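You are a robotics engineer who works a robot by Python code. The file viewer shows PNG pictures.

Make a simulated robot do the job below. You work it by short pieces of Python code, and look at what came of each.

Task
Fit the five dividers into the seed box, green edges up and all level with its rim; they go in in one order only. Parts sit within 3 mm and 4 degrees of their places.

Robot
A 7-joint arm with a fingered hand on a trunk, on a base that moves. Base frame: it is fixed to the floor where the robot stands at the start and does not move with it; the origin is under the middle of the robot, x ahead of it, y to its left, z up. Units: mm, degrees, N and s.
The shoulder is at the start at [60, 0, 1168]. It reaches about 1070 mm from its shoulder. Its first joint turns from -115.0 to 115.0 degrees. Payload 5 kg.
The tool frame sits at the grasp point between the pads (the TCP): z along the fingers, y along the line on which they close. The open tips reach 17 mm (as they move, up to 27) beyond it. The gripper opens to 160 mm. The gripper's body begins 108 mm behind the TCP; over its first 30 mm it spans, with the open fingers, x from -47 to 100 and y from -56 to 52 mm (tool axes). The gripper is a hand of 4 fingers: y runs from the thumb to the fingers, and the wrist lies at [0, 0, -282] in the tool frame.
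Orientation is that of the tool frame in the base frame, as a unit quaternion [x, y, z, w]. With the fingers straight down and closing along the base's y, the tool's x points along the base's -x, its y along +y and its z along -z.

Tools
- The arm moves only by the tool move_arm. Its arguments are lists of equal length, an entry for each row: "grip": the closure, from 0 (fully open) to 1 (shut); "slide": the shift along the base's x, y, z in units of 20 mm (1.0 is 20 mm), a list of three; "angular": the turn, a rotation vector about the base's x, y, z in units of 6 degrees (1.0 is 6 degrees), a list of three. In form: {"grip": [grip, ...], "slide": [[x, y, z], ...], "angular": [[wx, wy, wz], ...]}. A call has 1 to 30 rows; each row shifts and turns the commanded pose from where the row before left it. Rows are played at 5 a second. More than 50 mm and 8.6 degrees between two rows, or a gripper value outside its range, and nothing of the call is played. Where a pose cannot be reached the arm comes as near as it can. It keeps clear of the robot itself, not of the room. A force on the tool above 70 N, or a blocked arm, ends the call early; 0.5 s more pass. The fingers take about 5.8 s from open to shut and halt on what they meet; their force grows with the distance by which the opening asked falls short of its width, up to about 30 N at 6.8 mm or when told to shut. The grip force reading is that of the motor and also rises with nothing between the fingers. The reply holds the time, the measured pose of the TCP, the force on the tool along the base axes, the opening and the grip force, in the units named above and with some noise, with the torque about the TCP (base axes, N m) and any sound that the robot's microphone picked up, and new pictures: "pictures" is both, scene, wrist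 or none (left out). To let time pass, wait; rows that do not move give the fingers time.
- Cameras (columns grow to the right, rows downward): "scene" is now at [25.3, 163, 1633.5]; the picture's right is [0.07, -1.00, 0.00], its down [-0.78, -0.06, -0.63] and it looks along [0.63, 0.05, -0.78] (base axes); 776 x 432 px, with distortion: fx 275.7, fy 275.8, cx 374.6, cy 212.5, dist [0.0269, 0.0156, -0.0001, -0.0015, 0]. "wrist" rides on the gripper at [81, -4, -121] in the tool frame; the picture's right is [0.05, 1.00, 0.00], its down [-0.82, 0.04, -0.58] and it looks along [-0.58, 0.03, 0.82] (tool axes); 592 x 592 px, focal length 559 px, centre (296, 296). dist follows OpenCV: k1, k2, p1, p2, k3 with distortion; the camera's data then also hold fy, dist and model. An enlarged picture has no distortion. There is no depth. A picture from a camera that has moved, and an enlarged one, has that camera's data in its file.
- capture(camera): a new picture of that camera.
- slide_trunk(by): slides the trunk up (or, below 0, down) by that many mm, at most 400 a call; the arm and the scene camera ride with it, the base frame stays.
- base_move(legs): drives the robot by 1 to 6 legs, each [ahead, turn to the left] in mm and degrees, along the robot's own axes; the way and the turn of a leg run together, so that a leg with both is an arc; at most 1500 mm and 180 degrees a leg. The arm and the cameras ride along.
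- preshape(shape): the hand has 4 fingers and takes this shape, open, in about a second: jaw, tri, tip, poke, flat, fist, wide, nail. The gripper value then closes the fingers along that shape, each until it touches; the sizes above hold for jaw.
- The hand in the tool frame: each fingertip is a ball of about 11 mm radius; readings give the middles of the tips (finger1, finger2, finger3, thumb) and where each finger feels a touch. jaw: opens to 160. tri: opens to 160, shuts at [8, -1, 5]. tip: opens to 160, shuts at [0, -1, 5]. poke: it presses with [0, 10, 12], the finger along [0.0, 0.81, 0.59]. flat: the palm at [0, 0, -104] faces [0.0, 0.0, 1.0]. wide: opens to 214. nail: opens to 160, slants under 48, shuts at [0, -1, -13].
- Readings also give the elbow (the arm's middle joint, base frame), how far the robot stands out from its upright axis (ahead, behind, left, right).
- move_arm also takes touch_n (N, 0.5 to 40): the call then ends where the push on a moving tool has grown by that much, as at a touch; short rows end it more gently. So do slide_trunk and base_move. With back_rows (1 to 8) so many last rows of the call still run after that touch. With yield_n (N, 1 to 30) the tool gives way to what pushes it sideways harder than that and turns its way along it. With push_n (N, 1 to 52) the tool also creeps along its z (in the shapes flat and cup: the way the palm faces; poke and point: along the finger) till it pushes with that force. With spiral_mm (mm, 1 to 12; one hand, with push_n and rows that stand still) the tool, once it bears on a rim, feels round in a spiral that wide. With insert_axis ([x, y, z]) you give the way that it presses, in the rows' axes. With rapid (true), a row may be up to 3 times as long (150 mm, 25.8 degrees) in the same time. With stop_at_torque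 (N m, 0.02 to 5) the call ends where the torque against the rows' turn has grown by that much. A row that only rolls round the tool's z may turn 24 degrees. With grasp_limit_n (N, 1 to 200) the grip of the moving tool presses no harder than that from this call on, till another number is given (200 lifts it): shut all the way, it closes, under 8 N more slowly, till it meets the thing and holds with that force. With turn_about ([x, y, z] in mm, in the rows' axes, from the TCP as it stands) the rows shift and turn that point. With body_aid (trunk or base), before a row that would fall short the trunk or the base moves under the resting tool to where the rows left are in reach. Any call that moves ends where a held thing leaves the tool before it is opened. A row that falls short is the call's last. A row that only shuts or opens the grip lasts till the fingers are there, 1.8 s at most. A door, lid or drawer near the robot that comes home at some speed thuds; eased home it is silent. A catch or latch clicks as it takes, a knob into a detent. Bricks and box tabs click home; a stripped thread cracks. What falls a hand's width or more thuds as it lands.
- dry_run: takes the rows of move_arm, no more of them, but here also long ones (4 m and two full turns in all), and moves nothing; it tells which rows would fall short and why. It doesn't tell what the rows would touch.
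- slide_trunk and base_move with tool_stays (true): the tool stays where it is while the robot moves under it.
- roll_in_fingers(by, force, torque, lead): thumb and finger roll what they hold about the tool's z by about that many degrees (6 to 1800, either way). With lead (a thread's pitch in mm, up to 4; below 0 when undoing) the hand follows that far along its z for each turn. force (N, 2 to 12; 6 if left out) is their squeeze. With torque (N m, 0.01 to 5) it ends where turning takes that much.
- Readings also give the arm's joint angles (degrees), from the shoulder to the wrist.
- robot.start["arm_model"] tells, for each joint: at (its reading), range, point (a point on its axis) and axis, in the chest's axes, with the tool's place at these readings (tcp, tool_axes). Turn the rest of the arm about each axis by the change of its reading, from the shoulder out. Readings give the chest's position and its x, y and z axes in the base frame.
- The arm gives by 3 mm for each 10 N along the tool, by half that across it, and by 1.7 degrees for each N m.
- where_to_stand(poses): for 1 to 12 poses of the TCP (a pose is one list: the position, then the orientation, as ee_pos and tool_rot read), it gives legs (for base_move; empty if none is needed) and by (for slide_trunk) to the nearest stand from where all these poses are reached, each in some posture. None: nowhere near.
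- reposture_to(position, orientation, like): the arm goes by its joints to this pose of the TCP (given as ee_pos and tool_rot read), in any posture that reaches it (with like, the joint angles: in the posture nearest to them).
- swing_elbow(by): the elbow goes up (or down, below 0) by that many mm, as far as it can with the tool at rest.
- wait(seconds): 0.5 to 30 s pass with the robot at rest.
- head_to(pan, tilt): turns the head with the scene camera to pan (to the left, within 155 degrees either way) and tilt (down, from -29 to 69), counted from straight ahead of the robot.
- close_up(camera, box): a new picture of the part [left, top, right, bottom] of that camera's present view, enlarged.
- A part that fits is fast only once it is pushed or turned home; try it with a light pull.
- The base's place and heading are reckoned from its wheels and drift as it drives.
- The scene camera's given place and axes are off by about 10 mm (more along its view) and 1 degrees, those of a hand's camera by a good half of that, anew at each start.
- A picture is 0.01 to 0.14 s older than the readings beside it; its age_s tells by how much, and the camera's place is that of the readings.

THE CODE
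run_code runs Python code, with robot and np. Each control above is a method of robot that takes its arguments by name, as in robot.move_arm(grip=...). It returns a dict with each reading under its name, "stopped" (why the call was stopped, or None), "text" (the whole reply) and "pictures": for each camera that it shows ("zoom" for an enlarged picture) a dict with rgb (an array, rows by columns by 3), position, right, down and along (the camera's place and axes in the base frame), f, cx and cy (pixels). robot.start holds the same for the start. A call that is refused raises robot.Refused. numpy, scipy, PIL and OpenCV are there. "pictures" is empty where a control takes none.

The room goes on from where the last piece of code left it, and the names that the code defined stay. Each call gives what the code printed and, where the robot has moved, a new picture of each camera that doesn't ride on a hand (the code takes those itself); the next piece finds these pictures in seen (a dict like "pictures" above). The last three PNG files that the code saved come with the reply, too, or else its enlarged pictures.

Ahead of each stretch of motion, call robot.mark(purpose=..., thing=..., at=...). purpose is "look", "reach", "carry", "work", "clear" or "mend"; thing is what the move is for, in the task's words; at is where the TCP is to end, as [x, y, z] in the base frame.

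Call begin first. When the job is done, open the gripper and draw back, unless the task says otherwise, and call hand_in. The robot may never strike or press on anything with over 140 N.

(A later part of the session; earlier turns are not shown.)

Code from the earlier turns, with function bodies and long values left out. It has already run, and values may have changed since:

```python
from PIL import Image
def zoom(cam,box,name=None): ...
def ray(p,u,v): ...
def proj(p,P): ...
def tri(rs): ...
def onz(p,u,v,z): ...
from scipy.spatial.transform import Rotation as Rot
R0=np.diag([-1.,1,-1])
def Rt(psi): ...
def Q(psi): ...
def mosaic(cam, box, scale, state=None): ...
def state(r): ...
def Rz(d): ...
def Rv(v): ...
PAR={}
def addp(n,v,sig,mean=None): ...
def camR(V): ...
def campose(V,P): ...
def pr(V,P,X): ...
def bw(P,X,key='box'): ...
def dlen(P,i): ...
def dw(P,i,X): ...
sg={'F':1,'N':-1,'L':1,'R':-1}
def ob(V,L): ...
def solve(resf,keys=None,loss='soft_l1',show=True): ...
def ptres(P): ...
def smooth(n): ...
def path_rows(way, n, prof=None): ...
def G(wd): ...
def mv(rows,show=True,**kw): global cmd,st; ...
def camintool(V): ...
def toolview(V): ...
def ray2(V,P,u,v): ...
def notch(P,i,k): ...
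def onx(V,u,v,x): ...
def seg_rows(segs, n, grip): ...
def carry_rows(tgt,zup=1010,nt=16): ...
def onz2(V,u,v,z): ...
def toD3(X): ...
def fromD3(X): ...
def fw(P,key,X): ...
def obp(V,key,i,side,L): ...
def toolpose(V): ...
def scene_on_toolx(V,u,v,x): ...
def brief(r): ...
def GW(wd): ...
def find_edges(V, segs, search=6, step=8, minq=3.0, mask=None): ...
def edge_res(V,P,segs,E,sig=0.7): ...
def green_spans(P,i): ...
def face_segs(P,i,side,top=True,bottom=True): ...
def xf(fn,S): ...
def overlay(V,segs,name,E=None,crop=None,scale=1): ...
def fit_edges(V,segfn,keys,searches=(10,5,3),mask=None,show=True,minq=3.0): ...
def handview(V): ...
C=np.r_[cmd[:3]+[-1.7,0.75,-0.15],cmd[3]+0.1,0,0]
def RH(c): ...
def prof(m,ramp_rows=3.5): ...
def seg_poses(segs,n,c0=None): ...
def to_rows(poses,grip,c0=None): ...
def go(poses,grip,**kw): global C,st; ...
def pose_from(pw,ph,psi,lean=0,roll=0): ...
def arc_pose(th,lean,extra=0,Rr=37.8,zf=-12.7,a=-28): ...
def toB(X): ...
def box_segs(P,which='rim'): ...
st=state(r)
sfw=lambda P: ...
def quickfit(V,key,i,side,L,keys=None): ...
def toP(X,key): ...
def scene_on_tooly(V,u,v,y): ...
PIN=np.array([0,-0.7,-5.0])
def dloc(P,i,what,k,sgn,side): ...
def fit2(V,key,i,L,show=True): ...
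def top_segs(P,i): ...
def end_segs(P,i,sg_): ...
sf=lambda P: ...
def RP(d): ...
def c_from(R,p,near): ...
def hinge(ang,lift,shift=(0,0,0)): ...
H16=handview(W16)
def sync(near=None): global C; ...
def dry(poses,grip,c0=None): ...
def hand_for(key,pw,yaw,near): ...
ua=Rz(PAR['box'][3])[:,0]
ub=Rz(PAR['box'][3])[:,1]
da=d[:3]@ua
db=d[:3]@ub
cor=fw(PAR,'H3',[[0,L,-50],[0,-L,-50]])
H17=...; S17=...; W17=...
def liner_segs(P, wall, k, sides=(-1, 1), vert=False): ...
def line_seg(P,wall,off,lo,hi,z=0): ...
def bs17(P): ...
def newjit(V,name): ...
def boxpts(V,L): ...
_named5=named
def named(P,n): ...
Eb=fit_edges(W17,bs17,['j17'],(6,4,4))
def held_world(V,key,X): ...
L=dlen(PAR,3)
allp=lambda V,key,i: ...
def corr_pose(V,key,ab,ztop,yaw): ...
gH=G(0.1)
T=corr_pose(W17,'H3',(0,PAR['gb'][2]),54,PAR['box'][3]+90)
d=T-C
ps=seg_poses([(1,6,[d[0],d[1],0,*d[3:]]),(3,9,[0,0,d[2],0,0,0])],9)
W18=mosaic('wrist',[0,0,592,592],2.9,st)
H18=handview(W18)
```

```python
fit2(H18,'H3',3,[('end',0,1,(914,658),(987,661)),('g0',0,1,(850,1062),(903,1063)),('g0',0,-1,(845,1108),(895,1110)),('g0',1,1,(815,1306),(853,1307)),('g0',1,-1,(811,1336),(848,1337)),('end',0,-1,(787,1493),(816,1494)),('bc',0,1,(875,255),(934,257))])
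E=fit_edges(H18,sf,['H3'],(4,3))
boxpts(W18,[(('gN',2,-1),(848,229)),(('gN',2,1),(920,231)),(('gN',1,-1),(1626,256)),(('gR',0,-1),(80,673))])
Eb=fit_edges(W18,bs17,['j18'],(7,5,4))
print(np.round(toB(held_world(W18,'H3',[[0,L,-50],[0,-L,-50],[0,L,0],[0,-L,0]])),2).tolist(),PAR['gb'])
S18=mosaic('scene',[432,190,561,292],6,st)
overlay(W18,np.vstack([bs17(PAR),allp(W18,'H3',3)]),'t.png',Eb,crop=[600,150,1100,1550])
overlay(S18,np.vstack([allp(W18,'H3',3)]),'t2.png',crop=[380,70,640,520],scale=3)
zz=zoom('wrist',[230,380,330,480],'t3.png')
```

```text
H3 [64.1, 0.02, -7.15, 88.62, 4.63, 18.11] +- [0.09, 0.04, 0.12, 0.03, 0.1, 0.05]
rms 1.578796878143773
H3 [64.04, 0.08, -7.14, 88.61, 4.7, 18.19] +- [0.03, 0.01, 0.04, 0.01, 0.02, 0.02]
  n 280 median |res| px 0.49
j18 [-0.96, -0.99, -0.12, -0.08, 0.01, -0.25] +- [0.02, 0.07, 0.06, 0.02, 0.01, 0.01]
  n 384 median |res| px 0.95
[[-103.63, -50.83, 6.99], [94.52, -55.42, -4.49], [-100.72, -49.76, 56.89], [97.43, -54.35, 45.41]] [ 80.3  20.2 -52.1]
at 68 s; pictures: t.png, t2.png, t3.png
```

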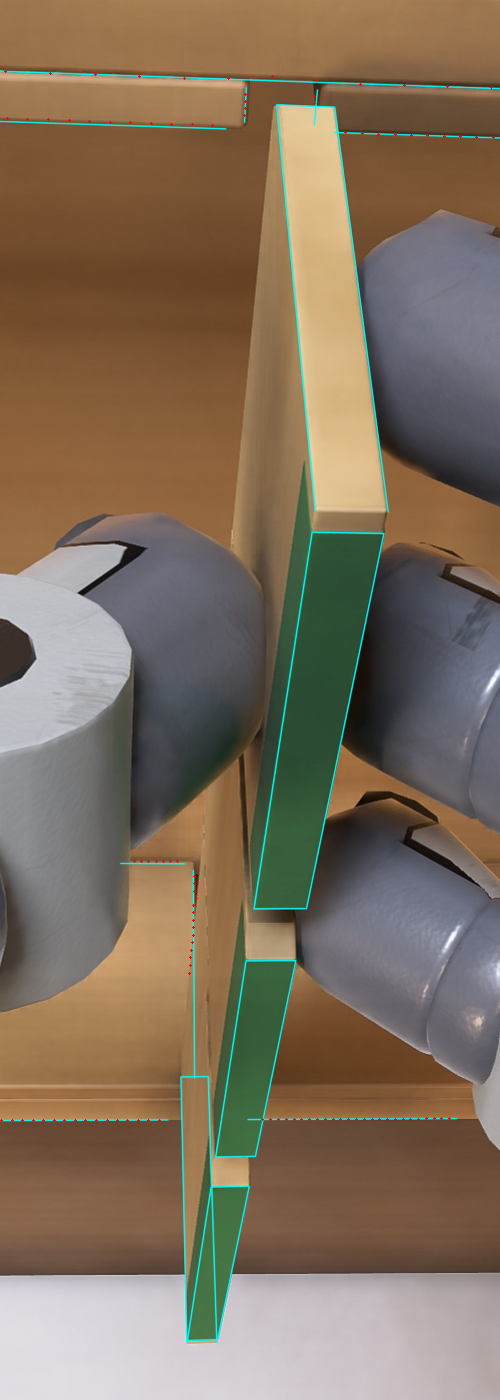

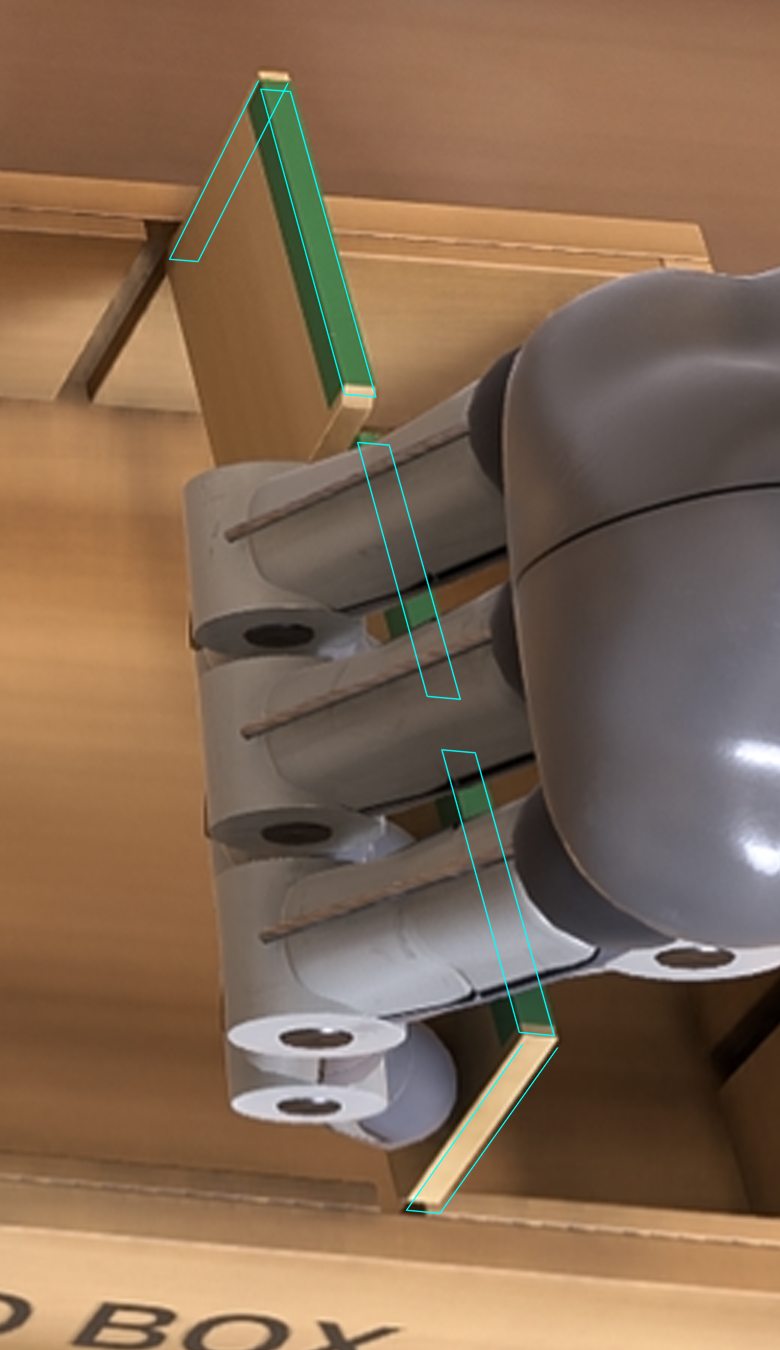

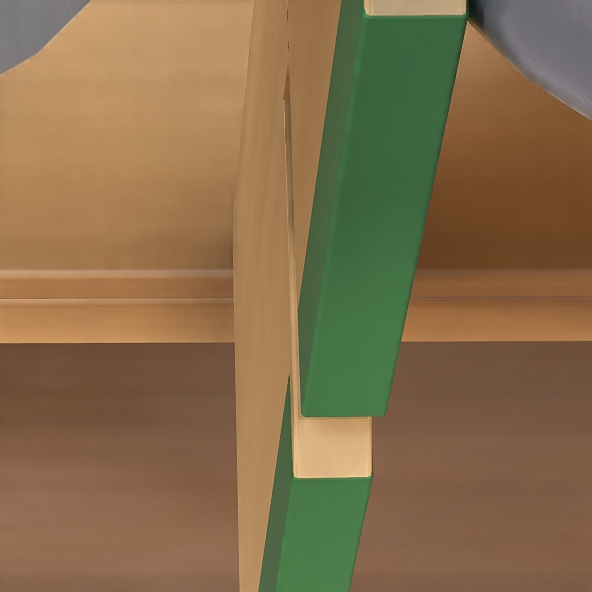

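```python
T=corr_pose(W18,'H3',(-0.5,PAR['gb'][2]-0.7),55,PAR['box'][3]+90-0.65);d=T-C;print(d)
bk=-2.5*ua
ps=seg_poses([(0,2,[*bk,0,0,0]),(1,6,[d[0],d[1],d[2],*d[3:]]),(5,8,[*(-bk),0,0,0])],8)
ok=dry(np.vstack([ps,ps[-1]-[0,0,10,0,0,0],ps[-1]-[0,0,20,0,0,0]]),gH)
if ok:
    r=go(ps,gH,pictures='wrist')
    W19=mosaic('wrist',[0,0,592,592],2.9,st);H19=handview(W19);newjit(W19,'j19')
    overlay(H19,sf(PAR),'t.png')
```

```text
[ 2.  -0.8  0.2  0.3  3.3  1.3]
max step 10.0 1.3
every row is in reach
C [647.5 -64.6 961.9  12.   18.2   4.5] err [ 1.4 -0.5 -0.8] [-0.19, -0.07, -0.1] stopped None
  time_s 69.6
  ee_pos [648.9, -65.1, 961.1]
  wrist_force [-0.8, -0.1, -0.6]
  torque [0.01, 0.01, -0.01]
  grip_width 4.0
  gripper_force 5.1
  fingertips [[30.5, 12.0, 5.9], [0.0, 12.4, 5.9], [-30.4, 12.4, 5.8], [0.0, -12.9, 3.5]]
  touch [[30.2, 3.2, 4.7], [-0.1, 3.7, 4.6], [-29.7, 3.0, 4.7], [0.5, -2.4, 4.4]]
  joint angles [24.4, 13.5, -13.6, 133.6, 33.6, 30.4, -169.1]
at 70 s; pictures: scene, t.png
```

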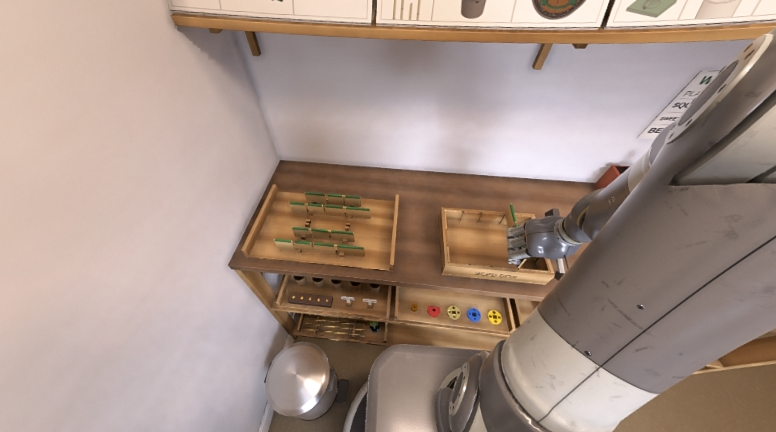

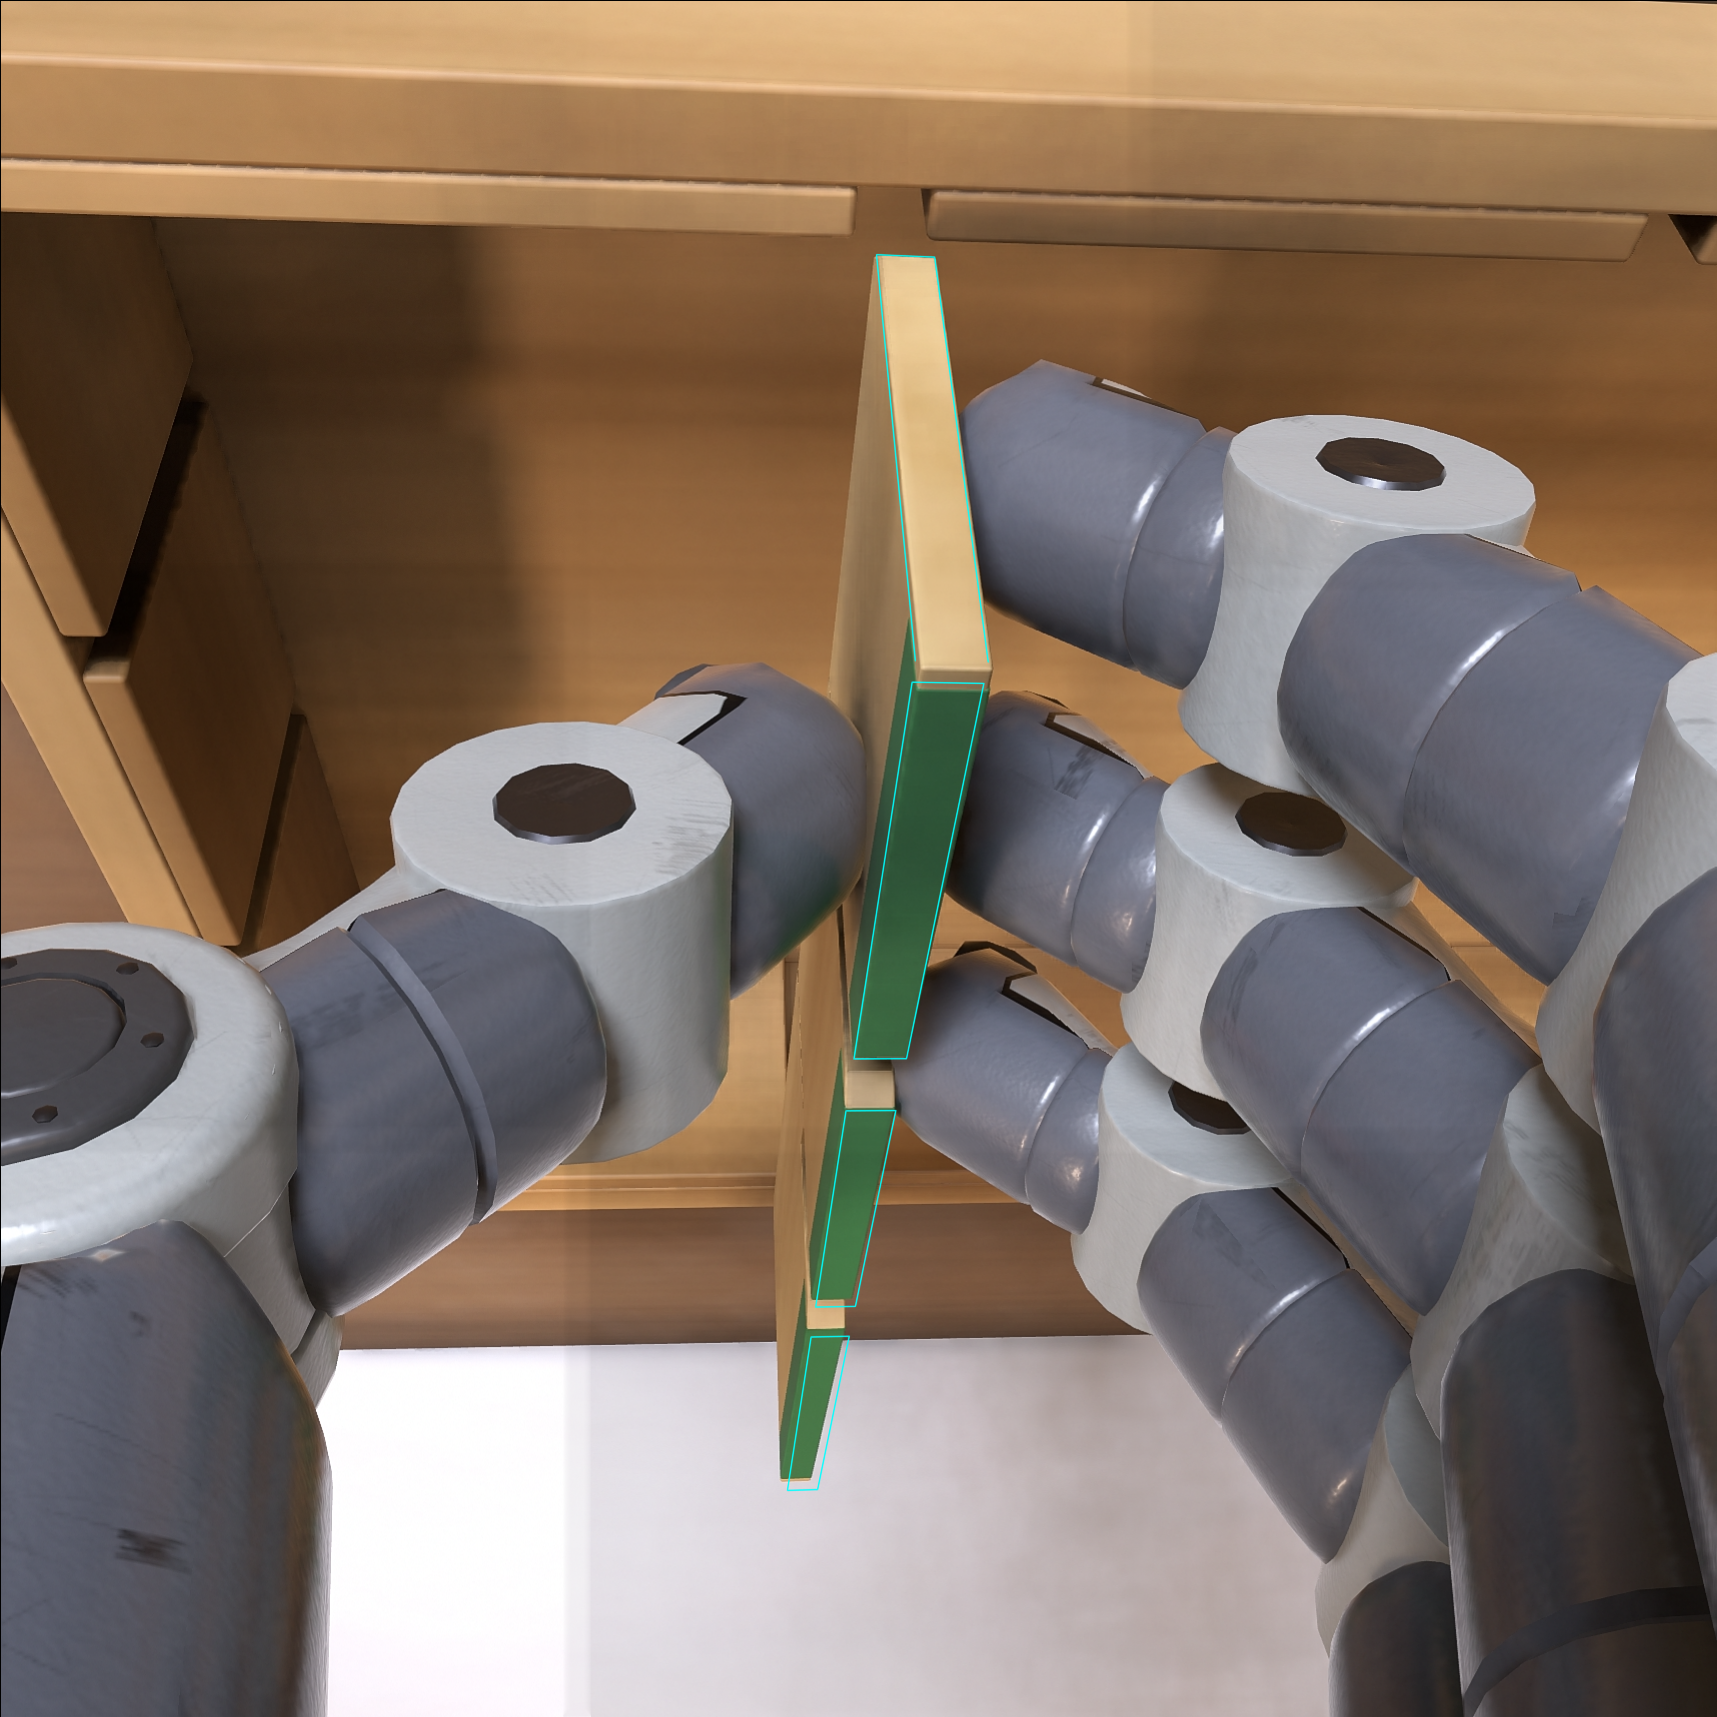

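```python
fit2(H19,'H3',3,[('end',0,1,(919,667),(992,669)),('g0',0,1,(855,1059),(907,1060)),('g0',0,-1,(845,1107),(894,1108)),('g0',1,1,(812,1299),(851,1300)),('g0',1,-1,(807,1328),(844,1328)),('end',0,-1,(780,1481),(809,1481)),('bc',0,1,(876,255),(935,257))])
E=fit_edges(H19,sf,['H3'],(4,3))
boxpts(W19,[(('gN',2,-1),(858,185)),(('gN',2,1),(931,188)),(('gN',1,-1),(1649,213)),(('gR',0,-1),(62,636))])
Eb=fit_edges(W19,bs17,['j19'],(7,5,4))
print(np.round(toB(held_world(W19,'H3',[[0,L,-50],[0,-L,-50],[0,L,0],[0,-L,0]])),2).tolist(),PAR['gb'])
print('tips in plate',toP(np.array(st['fingertips'])@R0,'H3'))
S19=mosaic('scene',[432,190,561,292],6,st)
overlay(W19,np.vstack([bs17(PAR),allp(W19,'H3',3)]),'t.png',Eb,crop=[600,100,1100,1550])
overlay(S19,np.vstack([allp(W19,'H3',3)]),'t2.png',crop=[380,70,640,520],scale=3)
```

```text
H3 [64.15, -0.28, -8.07, 88.16, 5.27, 18.82] +- [0.09, 0.04, 0.11, 0.04, 0.1, 0.04]
rms 0.9835534012433028
H3 [64.19, -0.31, -8.09, 88.11, 5.27, 18.85] +- [0.03, 0.01, 0.04, 0.01, 0.02, 0.02]
  n 279 median |res| px 0.53
j19 [-0.85, -0.3, 0.33, 0.02, -0.09, -0.41] +- [0.02, 0.07, 0.04, 0.02, 0.01, 0.01]
  n 365 median |res| px 0.78
[[-99.28, -51.21, 5.77], [99.19, -55.6, 3.42], [-98.68, -50.7, 55.77], [99.8, -55.1, 53.42]] [ 80.3  20.2 -52.1]
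tips in plate [[ 11.8  90.7 -27.7]
 [ 12.3  61.8 -17.7]
 [ 12.4  33.1  -7.8]
 [-13.1  61.8 -17.5]]
at 70 s; pictures: t.png, t2.png
```

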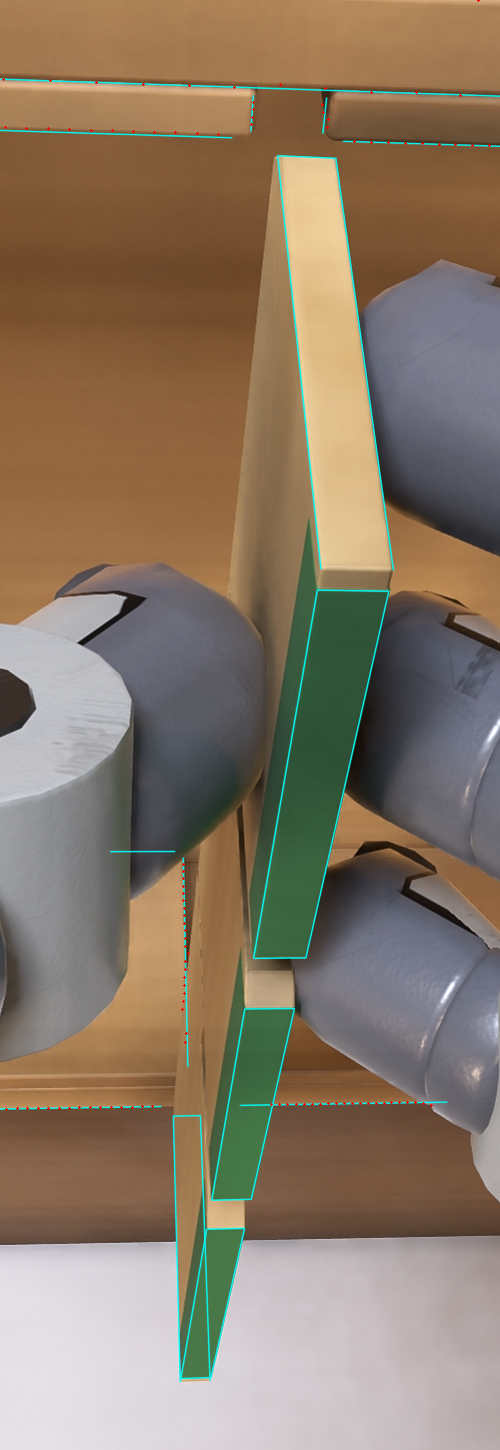

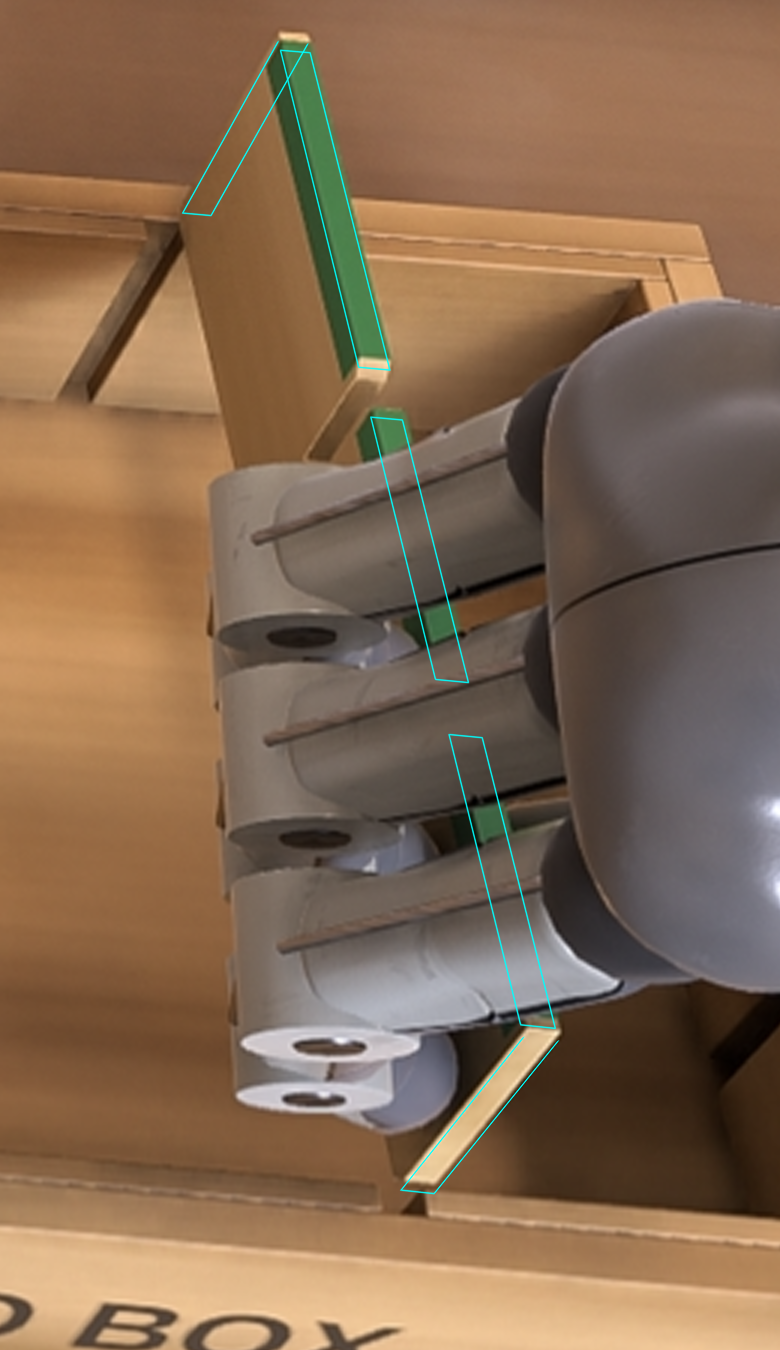

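```python
def corr_pose(V,key,ab,ztop,yaw,pitch=0):
    tp,tR=toolpose(V);Rh=tR@R0;Rp=Rh@RP(PAR[key]);pp=tp+Rh@PAR[key][:3]
    Rd=Rz(yaw)@Rv([pitch,0,0]);Rc=Rd@Rp.T;pd=bw(PAR,[ab[0],ab[1],ztop-50])[0]+Rd@[0,0,50]
    tn=pd+Rc@(tp-pp)
    return c_from(Rc@RH(C),C[:3]+tn-tp,C[3])
NV=[20]
def seed_jit(V,Vprev):
    # start the view's pose error from the previous view moved by the commanded step
    tp,tR=toolpose(Vprev);c0=Vprev['state']['C'];c1=V['state']['C'];Rn=RH(c1)@RH(c0).T@tR;pn=tp+c1[:3]-c0[:3]
    pt,Rc=campose(toolview(V),PAR);p,R=campose(V,PAR)
    PAR[V['jit']]=np.r_[pn+Rn@pt-p,Rot.from_matrix(Rn@Rc@R.T).as_rotvec(degrees=True)]
def measure(key,i,sfun,bsf,Vprev=None,crop=[500,0,1200,1717],ps_=(10,5,3),bs_=(14,8,5,4)):
    V=mosaic('wrist',[0,0,592,592],2.9,st);newjit(V,'j%d'%NV[0]);NV[0]+=1
    if Vprev is not None: seed_jit(V,Vprev)
    fit_edges(handview(V),sfun,[key],ps_);Eb=fit_edges(V,bsf,[V['jit']],bs_)
    L=dlen(PAR,i);print(np.round(toB(held_world(V,key,[[0,L,-50],[0,-L,-50],[0,L,0],[0,-L,0]])),2).tolist(),PAR['ga'],PAR['gb'])
    overlay(V,np.vstack([bsf(PAR),allp(V,key,i)]),'t.png',Eb,crop=crop);return V
T=corr_pose(W19,'H3',(0,PAR['gb'][2]),52.4,PAR['box'][3]+90,0.6);d=T-C;print(d)
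ps=seg_poses([(0,4,d)],4)
if dry(np.vstack([ps,ps[-1]-[0,0,7,0,0,0],ps[-1]-[0,0,14,0,0,0]]),gH):
    r=go(ps,gH);V=measure('H3',3,sf,bs17,W19)
```

```text
[ 0.1 -0.5 -2.3  1.1  0.1  0.6]
max step 7.0 0.6
every row is in reach
C [647.6 -65.1 959.7  13.1  18.3   5.1] err [ 0.1 -0.7 -0.3] [-0.32, 0.07, 0.02] stopped None
  time_s 70.7
  ee_pos [647.7, -65.8, 959.4]
  wrist_force [0.5, 0.0, 0.7]
  torque [-0.03, 0.0, 0.01]
  grip_width 4.0
  gripper_force 5.4
  fingertips [[30.5, 12.0, 5.9], [0.0, 12.4, 5.9], [-30.4, 12.4, 5.8], [0.0, -12.9, 3.5]]
  touch [[30.2, 2.9, 4.7], [-0.4, 3.3, 5.4], [-29.5, 3.0, 5.1], [-0.2, -2.2, 4.4]]
  joint angles [25.3, 14.2, -13.1, 133.1, 33.7, 31.3, -171.3]
H3 [64.2, -0.38, -8.06, 88.05, 5.27, 18.81] +- [0.03, 0.01, 0.04, 0.01, 0.02, 0.02]
  n 282 median |res| px 0.54
j20 [-0.7, 0.24, -0.73, -0.04, -0.03, -0.26] +- [0.02, 0.07, 0.04, 0.02, 0.01, 0.01]
  n 357 median |res| px 0.57
[[-99.36, -52.31, 3.27], [99.17, -52.38, 0.52], [-98.66, -52.1, 53.26], [99.86, -52.17, 50.52]] [-40.1  22.1] [ 80.3  20.2 -52.1]
at 71 s; pictures: scene, t.png
```

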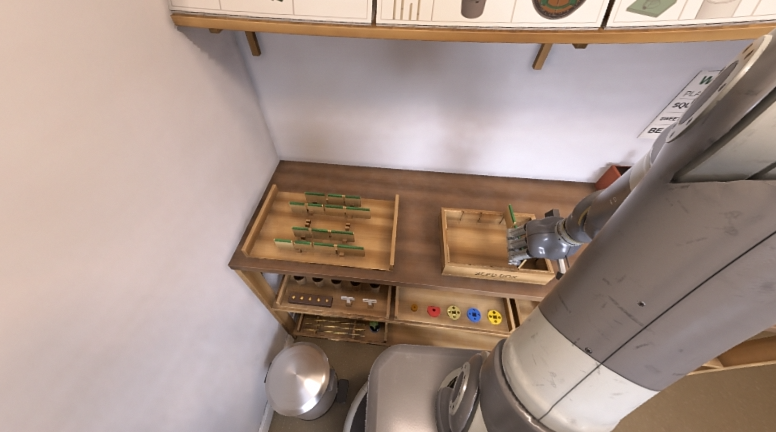

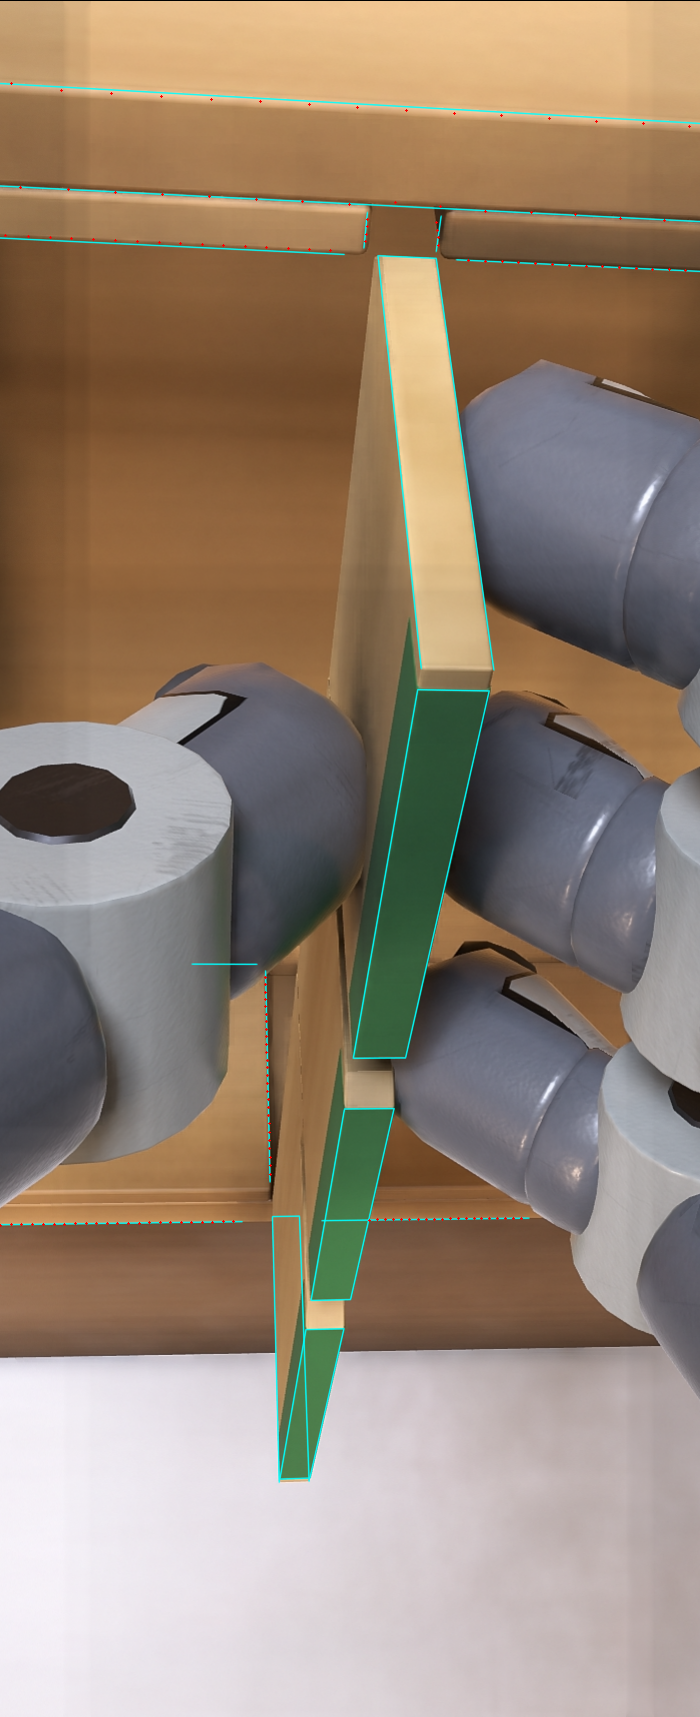

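```python
ps=seg_poses([(0,2,[*(0.2*ub),0,0,0]),(0,7,[0,0,-14,0,0,0])],7)
r=go(ps,gH,touch_n=3);V=measure('H3',3,sf,bs17,V)
zz=zoom('scene',[470,195,570,290],'t2.png')
```

```text
C [647.6 -64.9 945.7  13.1  18.3   5.1] err [-0.7  0.5 -0.4] [-0.34, 0.18, 0.02] stopped None
  time_s 72.4
  ee_pos [646.9, -64.4, 945.3]
  wrist_force [0.7, 0.7, 0.1]
  torque [-0.02, 0.03, -0.04]
  grip_width 3.7
  gripper_force 5.3
  fingertips [[30.5, 12.0, 5.9], [0.0, 12.4, 5.9], [-30.4, 12.4, 5.8], [0.0, -12.9, 3.5]]
  touch [[30.5, 3.0, 3.4], [-0.3, 3.5, 5.0], [-29.8, 3.8, 4.4], [-0.3, -1.9, 4.5]]
  joint angles [29.4, 15.9, -8.7, 133.6, 36.2, 28.6, -172.7]
H3 [64.1, -0.47, -7.95, 88.01, 5.19, 18.84] +- [0.11, 0.01, 0.11, 0.01, 0.03, 0.04]
  n 261 median |res| px 0.57
j21 [-2.51, 0.18, -0.6, -0.09, -0.04, -0.28] +- [0.02, 0.07, 0.05, 0.02, 0.01, 0.01]
  n 322 median |res| px 0.39
[[-100.1, -51.86, -10.63], [98.42, -52.11, -13.64], [-99.34, -51.72, 39.36], [99.18, -51.97, 36.35]] [-40.1  22.1] [ 80.3  20.2 -52.1]
at 72 s; pictures: scene, t.png, t2.png
```

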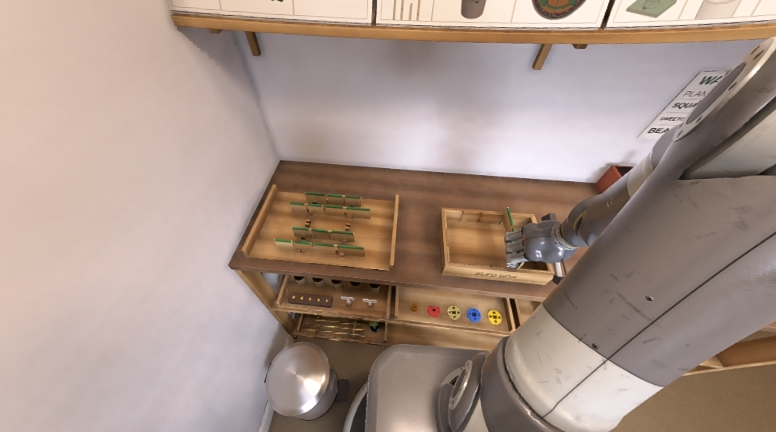

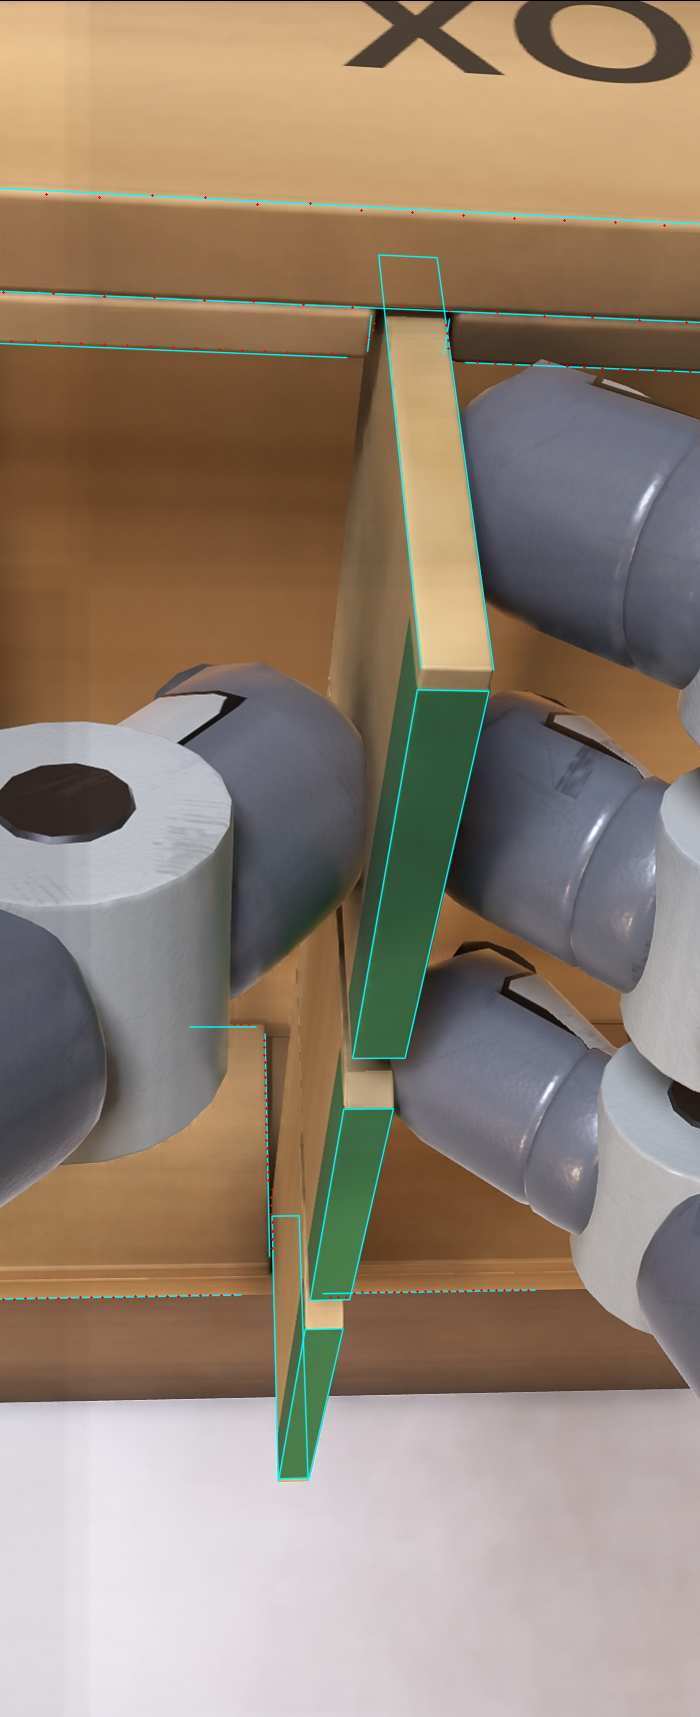

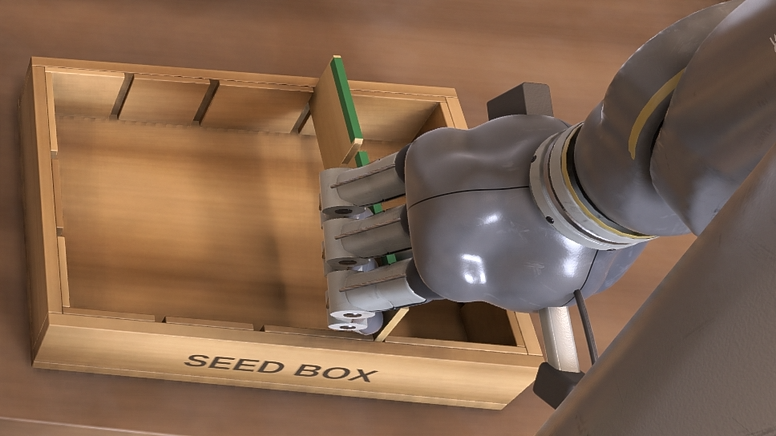

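```python
robot.mark(purpose='clear',thing='first divider (short, both notches up)',at=(C[:3]+[0,0,25]).tolist())
r=go([C,C+[0,0,2,0,0,0]],G(18),pictures='wrist')
Image.fromarray(r['pictures']['wrist']['rgb']).save('w0.png')
zz=zoom('scene',[435,195,570,290],'t2.png')
```

```text
C [647.6 -64.9 947.7  13.1  18.3   5.1] err [ 1.  -1.4  0.3] [-0.32, 0.07, 0.02] stopped None
  time_s 74.1
  ee_pos [648.6, -66.3, 948.0]
  wrist_force [0.4, 0.0, 0.3]
  torque [0.02, 0.03, 0.02]
  grip_width 17.7
  gripper_force 0.1
  fingertips [[29.9, 18.9, 5.6], [0.0, 19.0, 6.0], [-30.3, 19.3, 6.4], [-0.4, -21.6, 4.2]]
  joint angles [32.6, 15.5, -5.3, 133.5, 34.1, 28.3, -170.7]
at 74 s; pictures: scene, w0.png, t2.png
```

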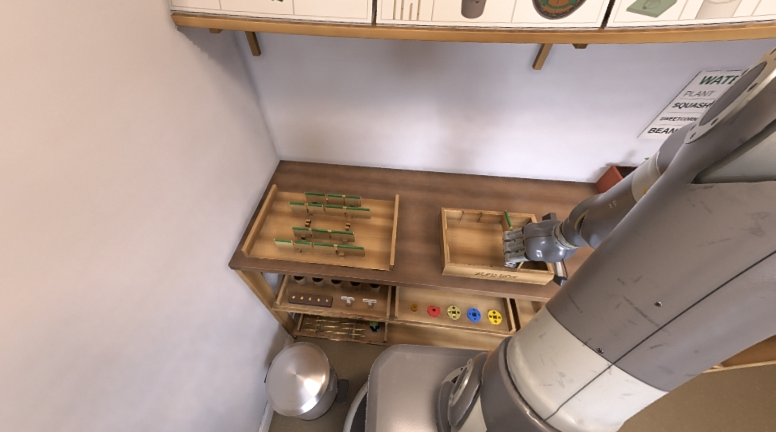

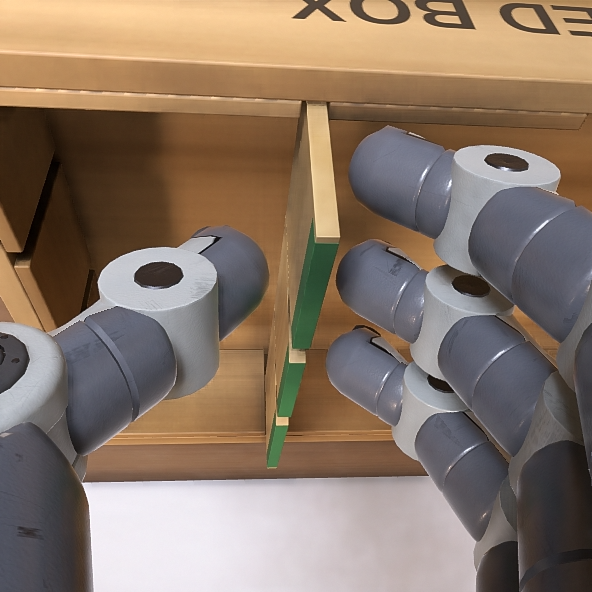

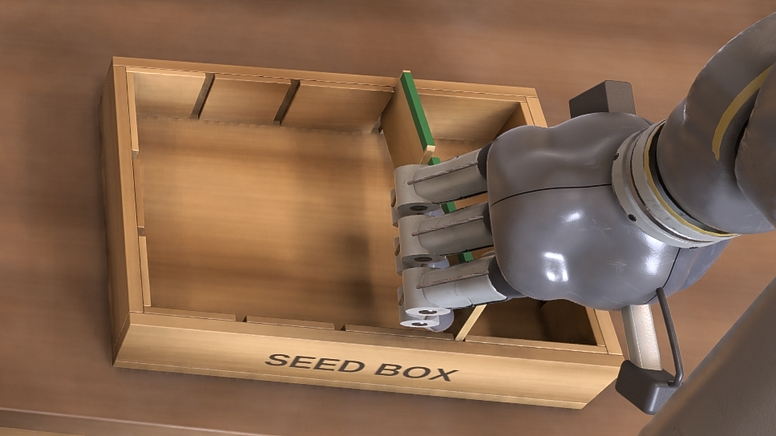

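```python
Vp=V
V=mosaic('wrist',[0,0,592,592],2.9,st);newjit(V,'j22b');seed_jit(V,Vp)
k=2.9
fit2(handview(V),'H3',3,[('end',0,1,(315.5*k,236*k),(340*k,237*k)),('g0',0,1,(292.5*k,349*k),(309*k,349*k)),('g0',0,-1,(289*k,363*k),(305*k,363*k)),('g0',1,1,(277*k,416.5*k),(290*k,416.5*k)),('g0',1,-1,(276*k,425*k),(288*k,425*k)),('end',0,-1,(267.5*k,468.5*k),(277*k,468.5*k))])
sft=lambda P: xf(lambda X:fw(P,'H3',X),np.vstack([top_segs(P,3),end_segs(P,3,1)[:2]*[1,1,0.7]]))
fit_edges(handview(V),sft,['H3'],(12,6,3));Eb=fit_edges(V,bs17,[V['jit']],(20,10,5,4))
print(np.round(toB(held_world(V,'H3',[[0,L,-50],[0,-L,-50],[0,L,0],[0,-L,0]])),2).tolist())
overlay(V,np.vstack([bs17(PAR),allp(V,'H3',3)]),'t.png',Eb,crop=[500,100,1200,1500])
```

```text
H3 [63.06, -1.44, -19.76, 87.38, 4.52, 24.62] +- [0.45, 0.05, 0.48, 0.05, 0.92, 0.11]
rms 1.1122043498315137
H3 [63.94, -1.32, -20.57, 87.27, 5.57, 24.5] +- [0.12, 0.01, 0.13, 0.01, 0.03, 0.03]
  n 256 median |res| px 0.45
j22b [-0.74, 0.06, 0.13, -0.12, -0.04, -0.33] +- [0.02, 0.07, 0.05, 0.02, 0.01, 0.01]
  n 339 median |res| px 0.62
[[-100.34, -51.58, -10.96], [96.94, -52.74, -33.22], [-94.73, -51.28, 38.72], [102.55, -52.44, 16.47]]
at 74 s; pictures: t.png
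```

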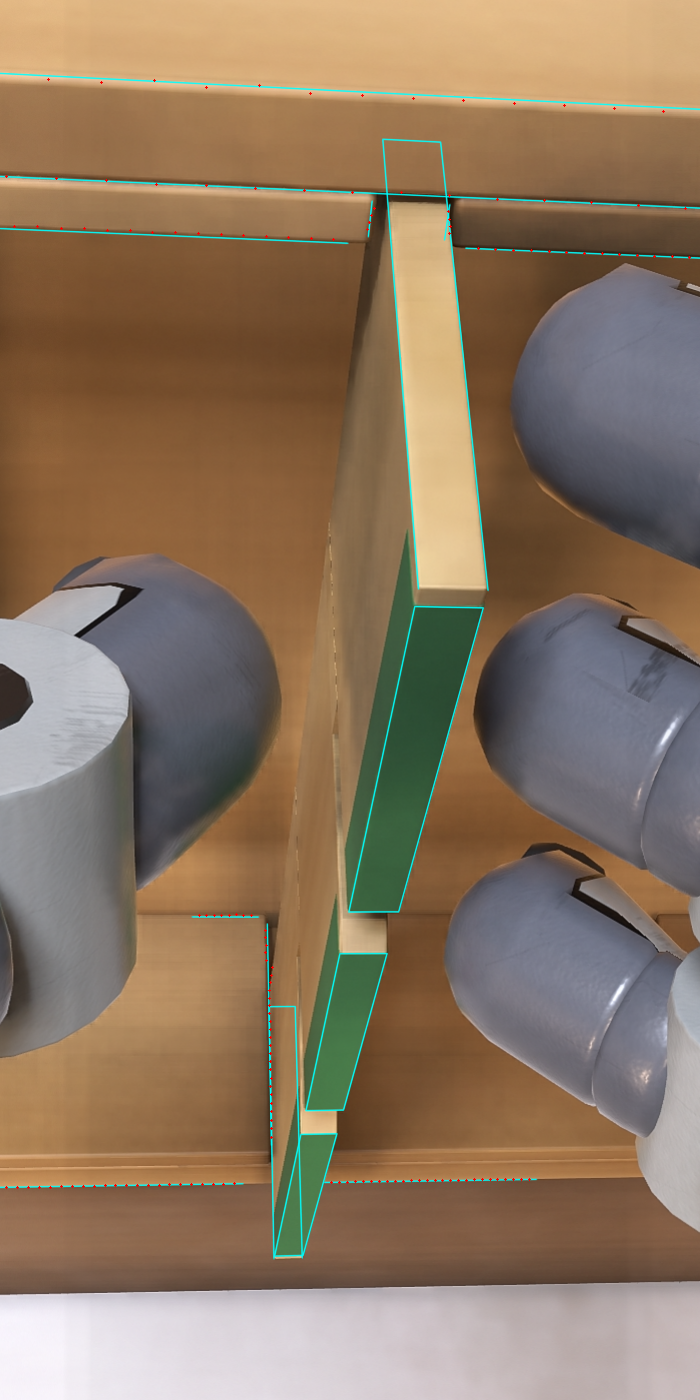

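```python
F1=np.array([-30,19.5,-6.])
T=pose_from(bw(PAR,[-82,-51.4,53])[0],F1,12.6,12,0);d=T-C;print(d)
ps=seg_poses([(0,6,[0,0,d[2],0,0,0]),(1,7,[*(ua*(d[:3]@ua)),d[3],d[4],0]),(4,9,[*(ub*(d[:3]@ub)),0,0,d[5]])],9)
robot.mark(purpose='work',thing='first divider: press it home',at=(T[:3]-[0,0,41]).tolist())
if dry(ps,G(18)):
    r=go(ps,G(18))
    ps=seg_poses([(0,9,[0,0,-41,0,0,0])],9)
    r=go(ps,G(18),touch_n=8,pictures='wrist')
    Image.fromarray(r['pictures']['wrist']['rgb']).save('w0.png')
    zz=zoom('scene',[435,195,570,290],'t2.png')
```

```text
[ 10.9 -17.4  36.8  -0.5  -6.3  -5.1]
max step 10.6 1.8
every row is in reach
C [658.4 -82.3 984.4  12.6  12.    0. ] err [-0.5 -0.2 -1.1] [-0.05, -0.25, 0.21] stopped None
  time_s 76.1
  ee_pos [657.9, -82.5, 983.3]
  wrist_force [-1.4, 0.1, 0.1]
  torque [0.0, -0.02, 0.01]
  grip_width 17.7
  gripper_force 0.1
  fingertips [[29.9, 18.9, 5.6], [0.0, 19.0, 6.0], [-30.3, 19.3, 6.4], [-0.4, -21.6, 4.2]]
  joint angles [26.1, 12.9, -8.7, 127.7, 8.0, 35.1, -145.3]
C [658.4 -82.3 943.4  12.6  12.    0. ] err [-0.8 -1.3 -1.7] [-0.05, -0.25, 0.21] stopped None
  time_s 78.6
  ee_pos [657.6, -83.6, 941.7]
  wrist_force [0.8, 0.8, 2.1]
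  torque [0.0, 0.04, 0.02]
  grip_width 18.1
  gripper_force 0.0
  fingertips [[29.9, 18.9, 5.6], [0.0, 19.0, 6.0], [-30.3, 19.3, 6.4], [-0.4, -21.6, 4.2]]
  touch [[37.1, 19.5, 15.9], None, None, None]
  joint angles [28.4, 17.8, -6.4, 128.8, 13.4, 28.4, -147.5]
at 79 s; pictures: scene, w0.png, t2.png
```

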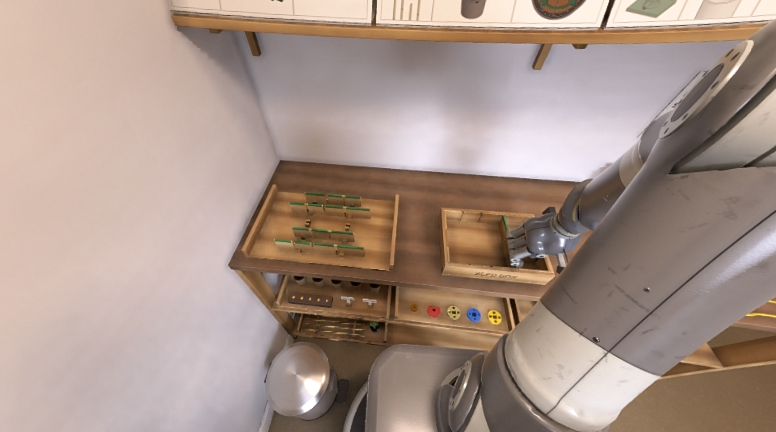

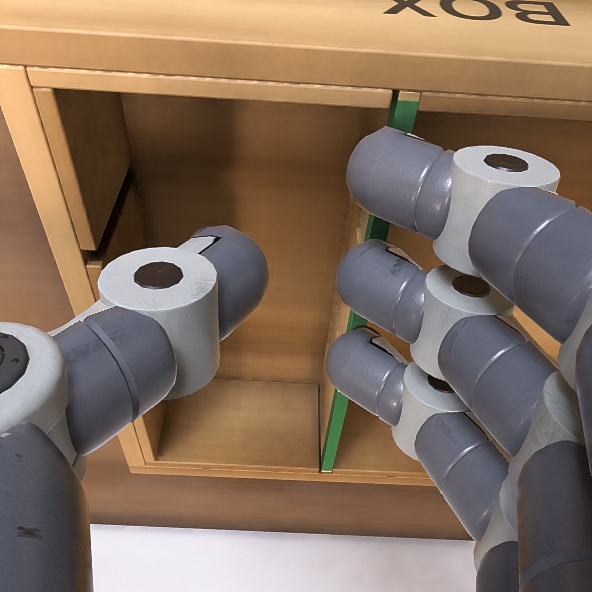

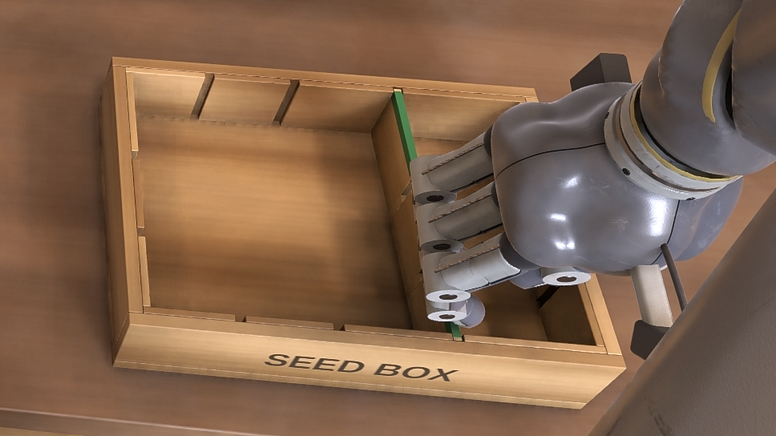

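```python
def grasp_pose(i,y,depth,du=0.,psi=-77.85,roll=4.7):
    return pose_from(dw(PAR,i,[du,y,-depth])[0],PIN,psi,0,roll)
def reach_poses(T,zup=975,nt=16,nu=5,nd=10):
    d=T-C;n=2+nt+nd-4
    return seg_poses([(0,nu,[0,0,zup-C[2],0,0,0]),(2,2+nt,[d[0],d[1],0,*d[3:]]),(n-nd,n,[0,0,T[2]-zup,0,0,0])],n)
T=grasp_pose(1,5,15,-0.7)
ps=reach_poses(T);print(ps[-9:])
robot.mark(purpose='reach',thing='second divider (long, near grooves)',at=T[:3].tolist())
if dry(ps,G(15)):
    r=go(ps,G(14.8),pictures='wrist')
    Image.fromarray(r['pictures']['wrist']['rgb']).save('w0.png')
    S20=mosaic('scene',[432,190,561,292],6,st);Image.fromarray(S20['rgb']).save('t2.png')
```

```text
[[516.3 473.2 969.3 -73.7   0.6   4.5]
 [510.7 495.4 961.1 -77.1   0.1   4.7]
 [509.5 500.1 951.4 -77.8   0.    4.7]
 [509.5 500.1 941.8 -77.8   0.    4.7]
 [509.5 500.1 932.2 -77.8   0.    4.7]
 [509.5 500.1 922.6 -77.8   0.    4.7]
 [509.5 500.1 914.4 -77.8   0.    4.7]
 [509.5 500.1 909.7 -77.8   0.    4.7]
 [509.5 500.1 908.7 -77.8   0.    4.7]]
max step 46.6 7.1
every row is in reach
C [509.5 500.1 908.7 -77.8   0.    4.7] err [-0.6 -0.7 -0.1] [-0.11, 0.2, -0.05] stopped None
  time_s 83.7
  ee_pos [508.9, 499.4, 908.6]
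  wrist_force [0.7, 0.3, -0.1]
  torque [0.01, -0.01, 0.01]
  grip_width 15.0
  gripper_force 0.1
  fingertips [[30.4, 18.3, 5.8], [0.1, 17.9, 5.8], [-29.6, 17.9, 6.4], [-0.3, -20.0, 4.2]]
  joint angles [-51.2, 34.4, -8.2, 106.2, -9.0, 42.7, 34.4]
at 84 s; pictures: scene, w0.png, t2.png
```

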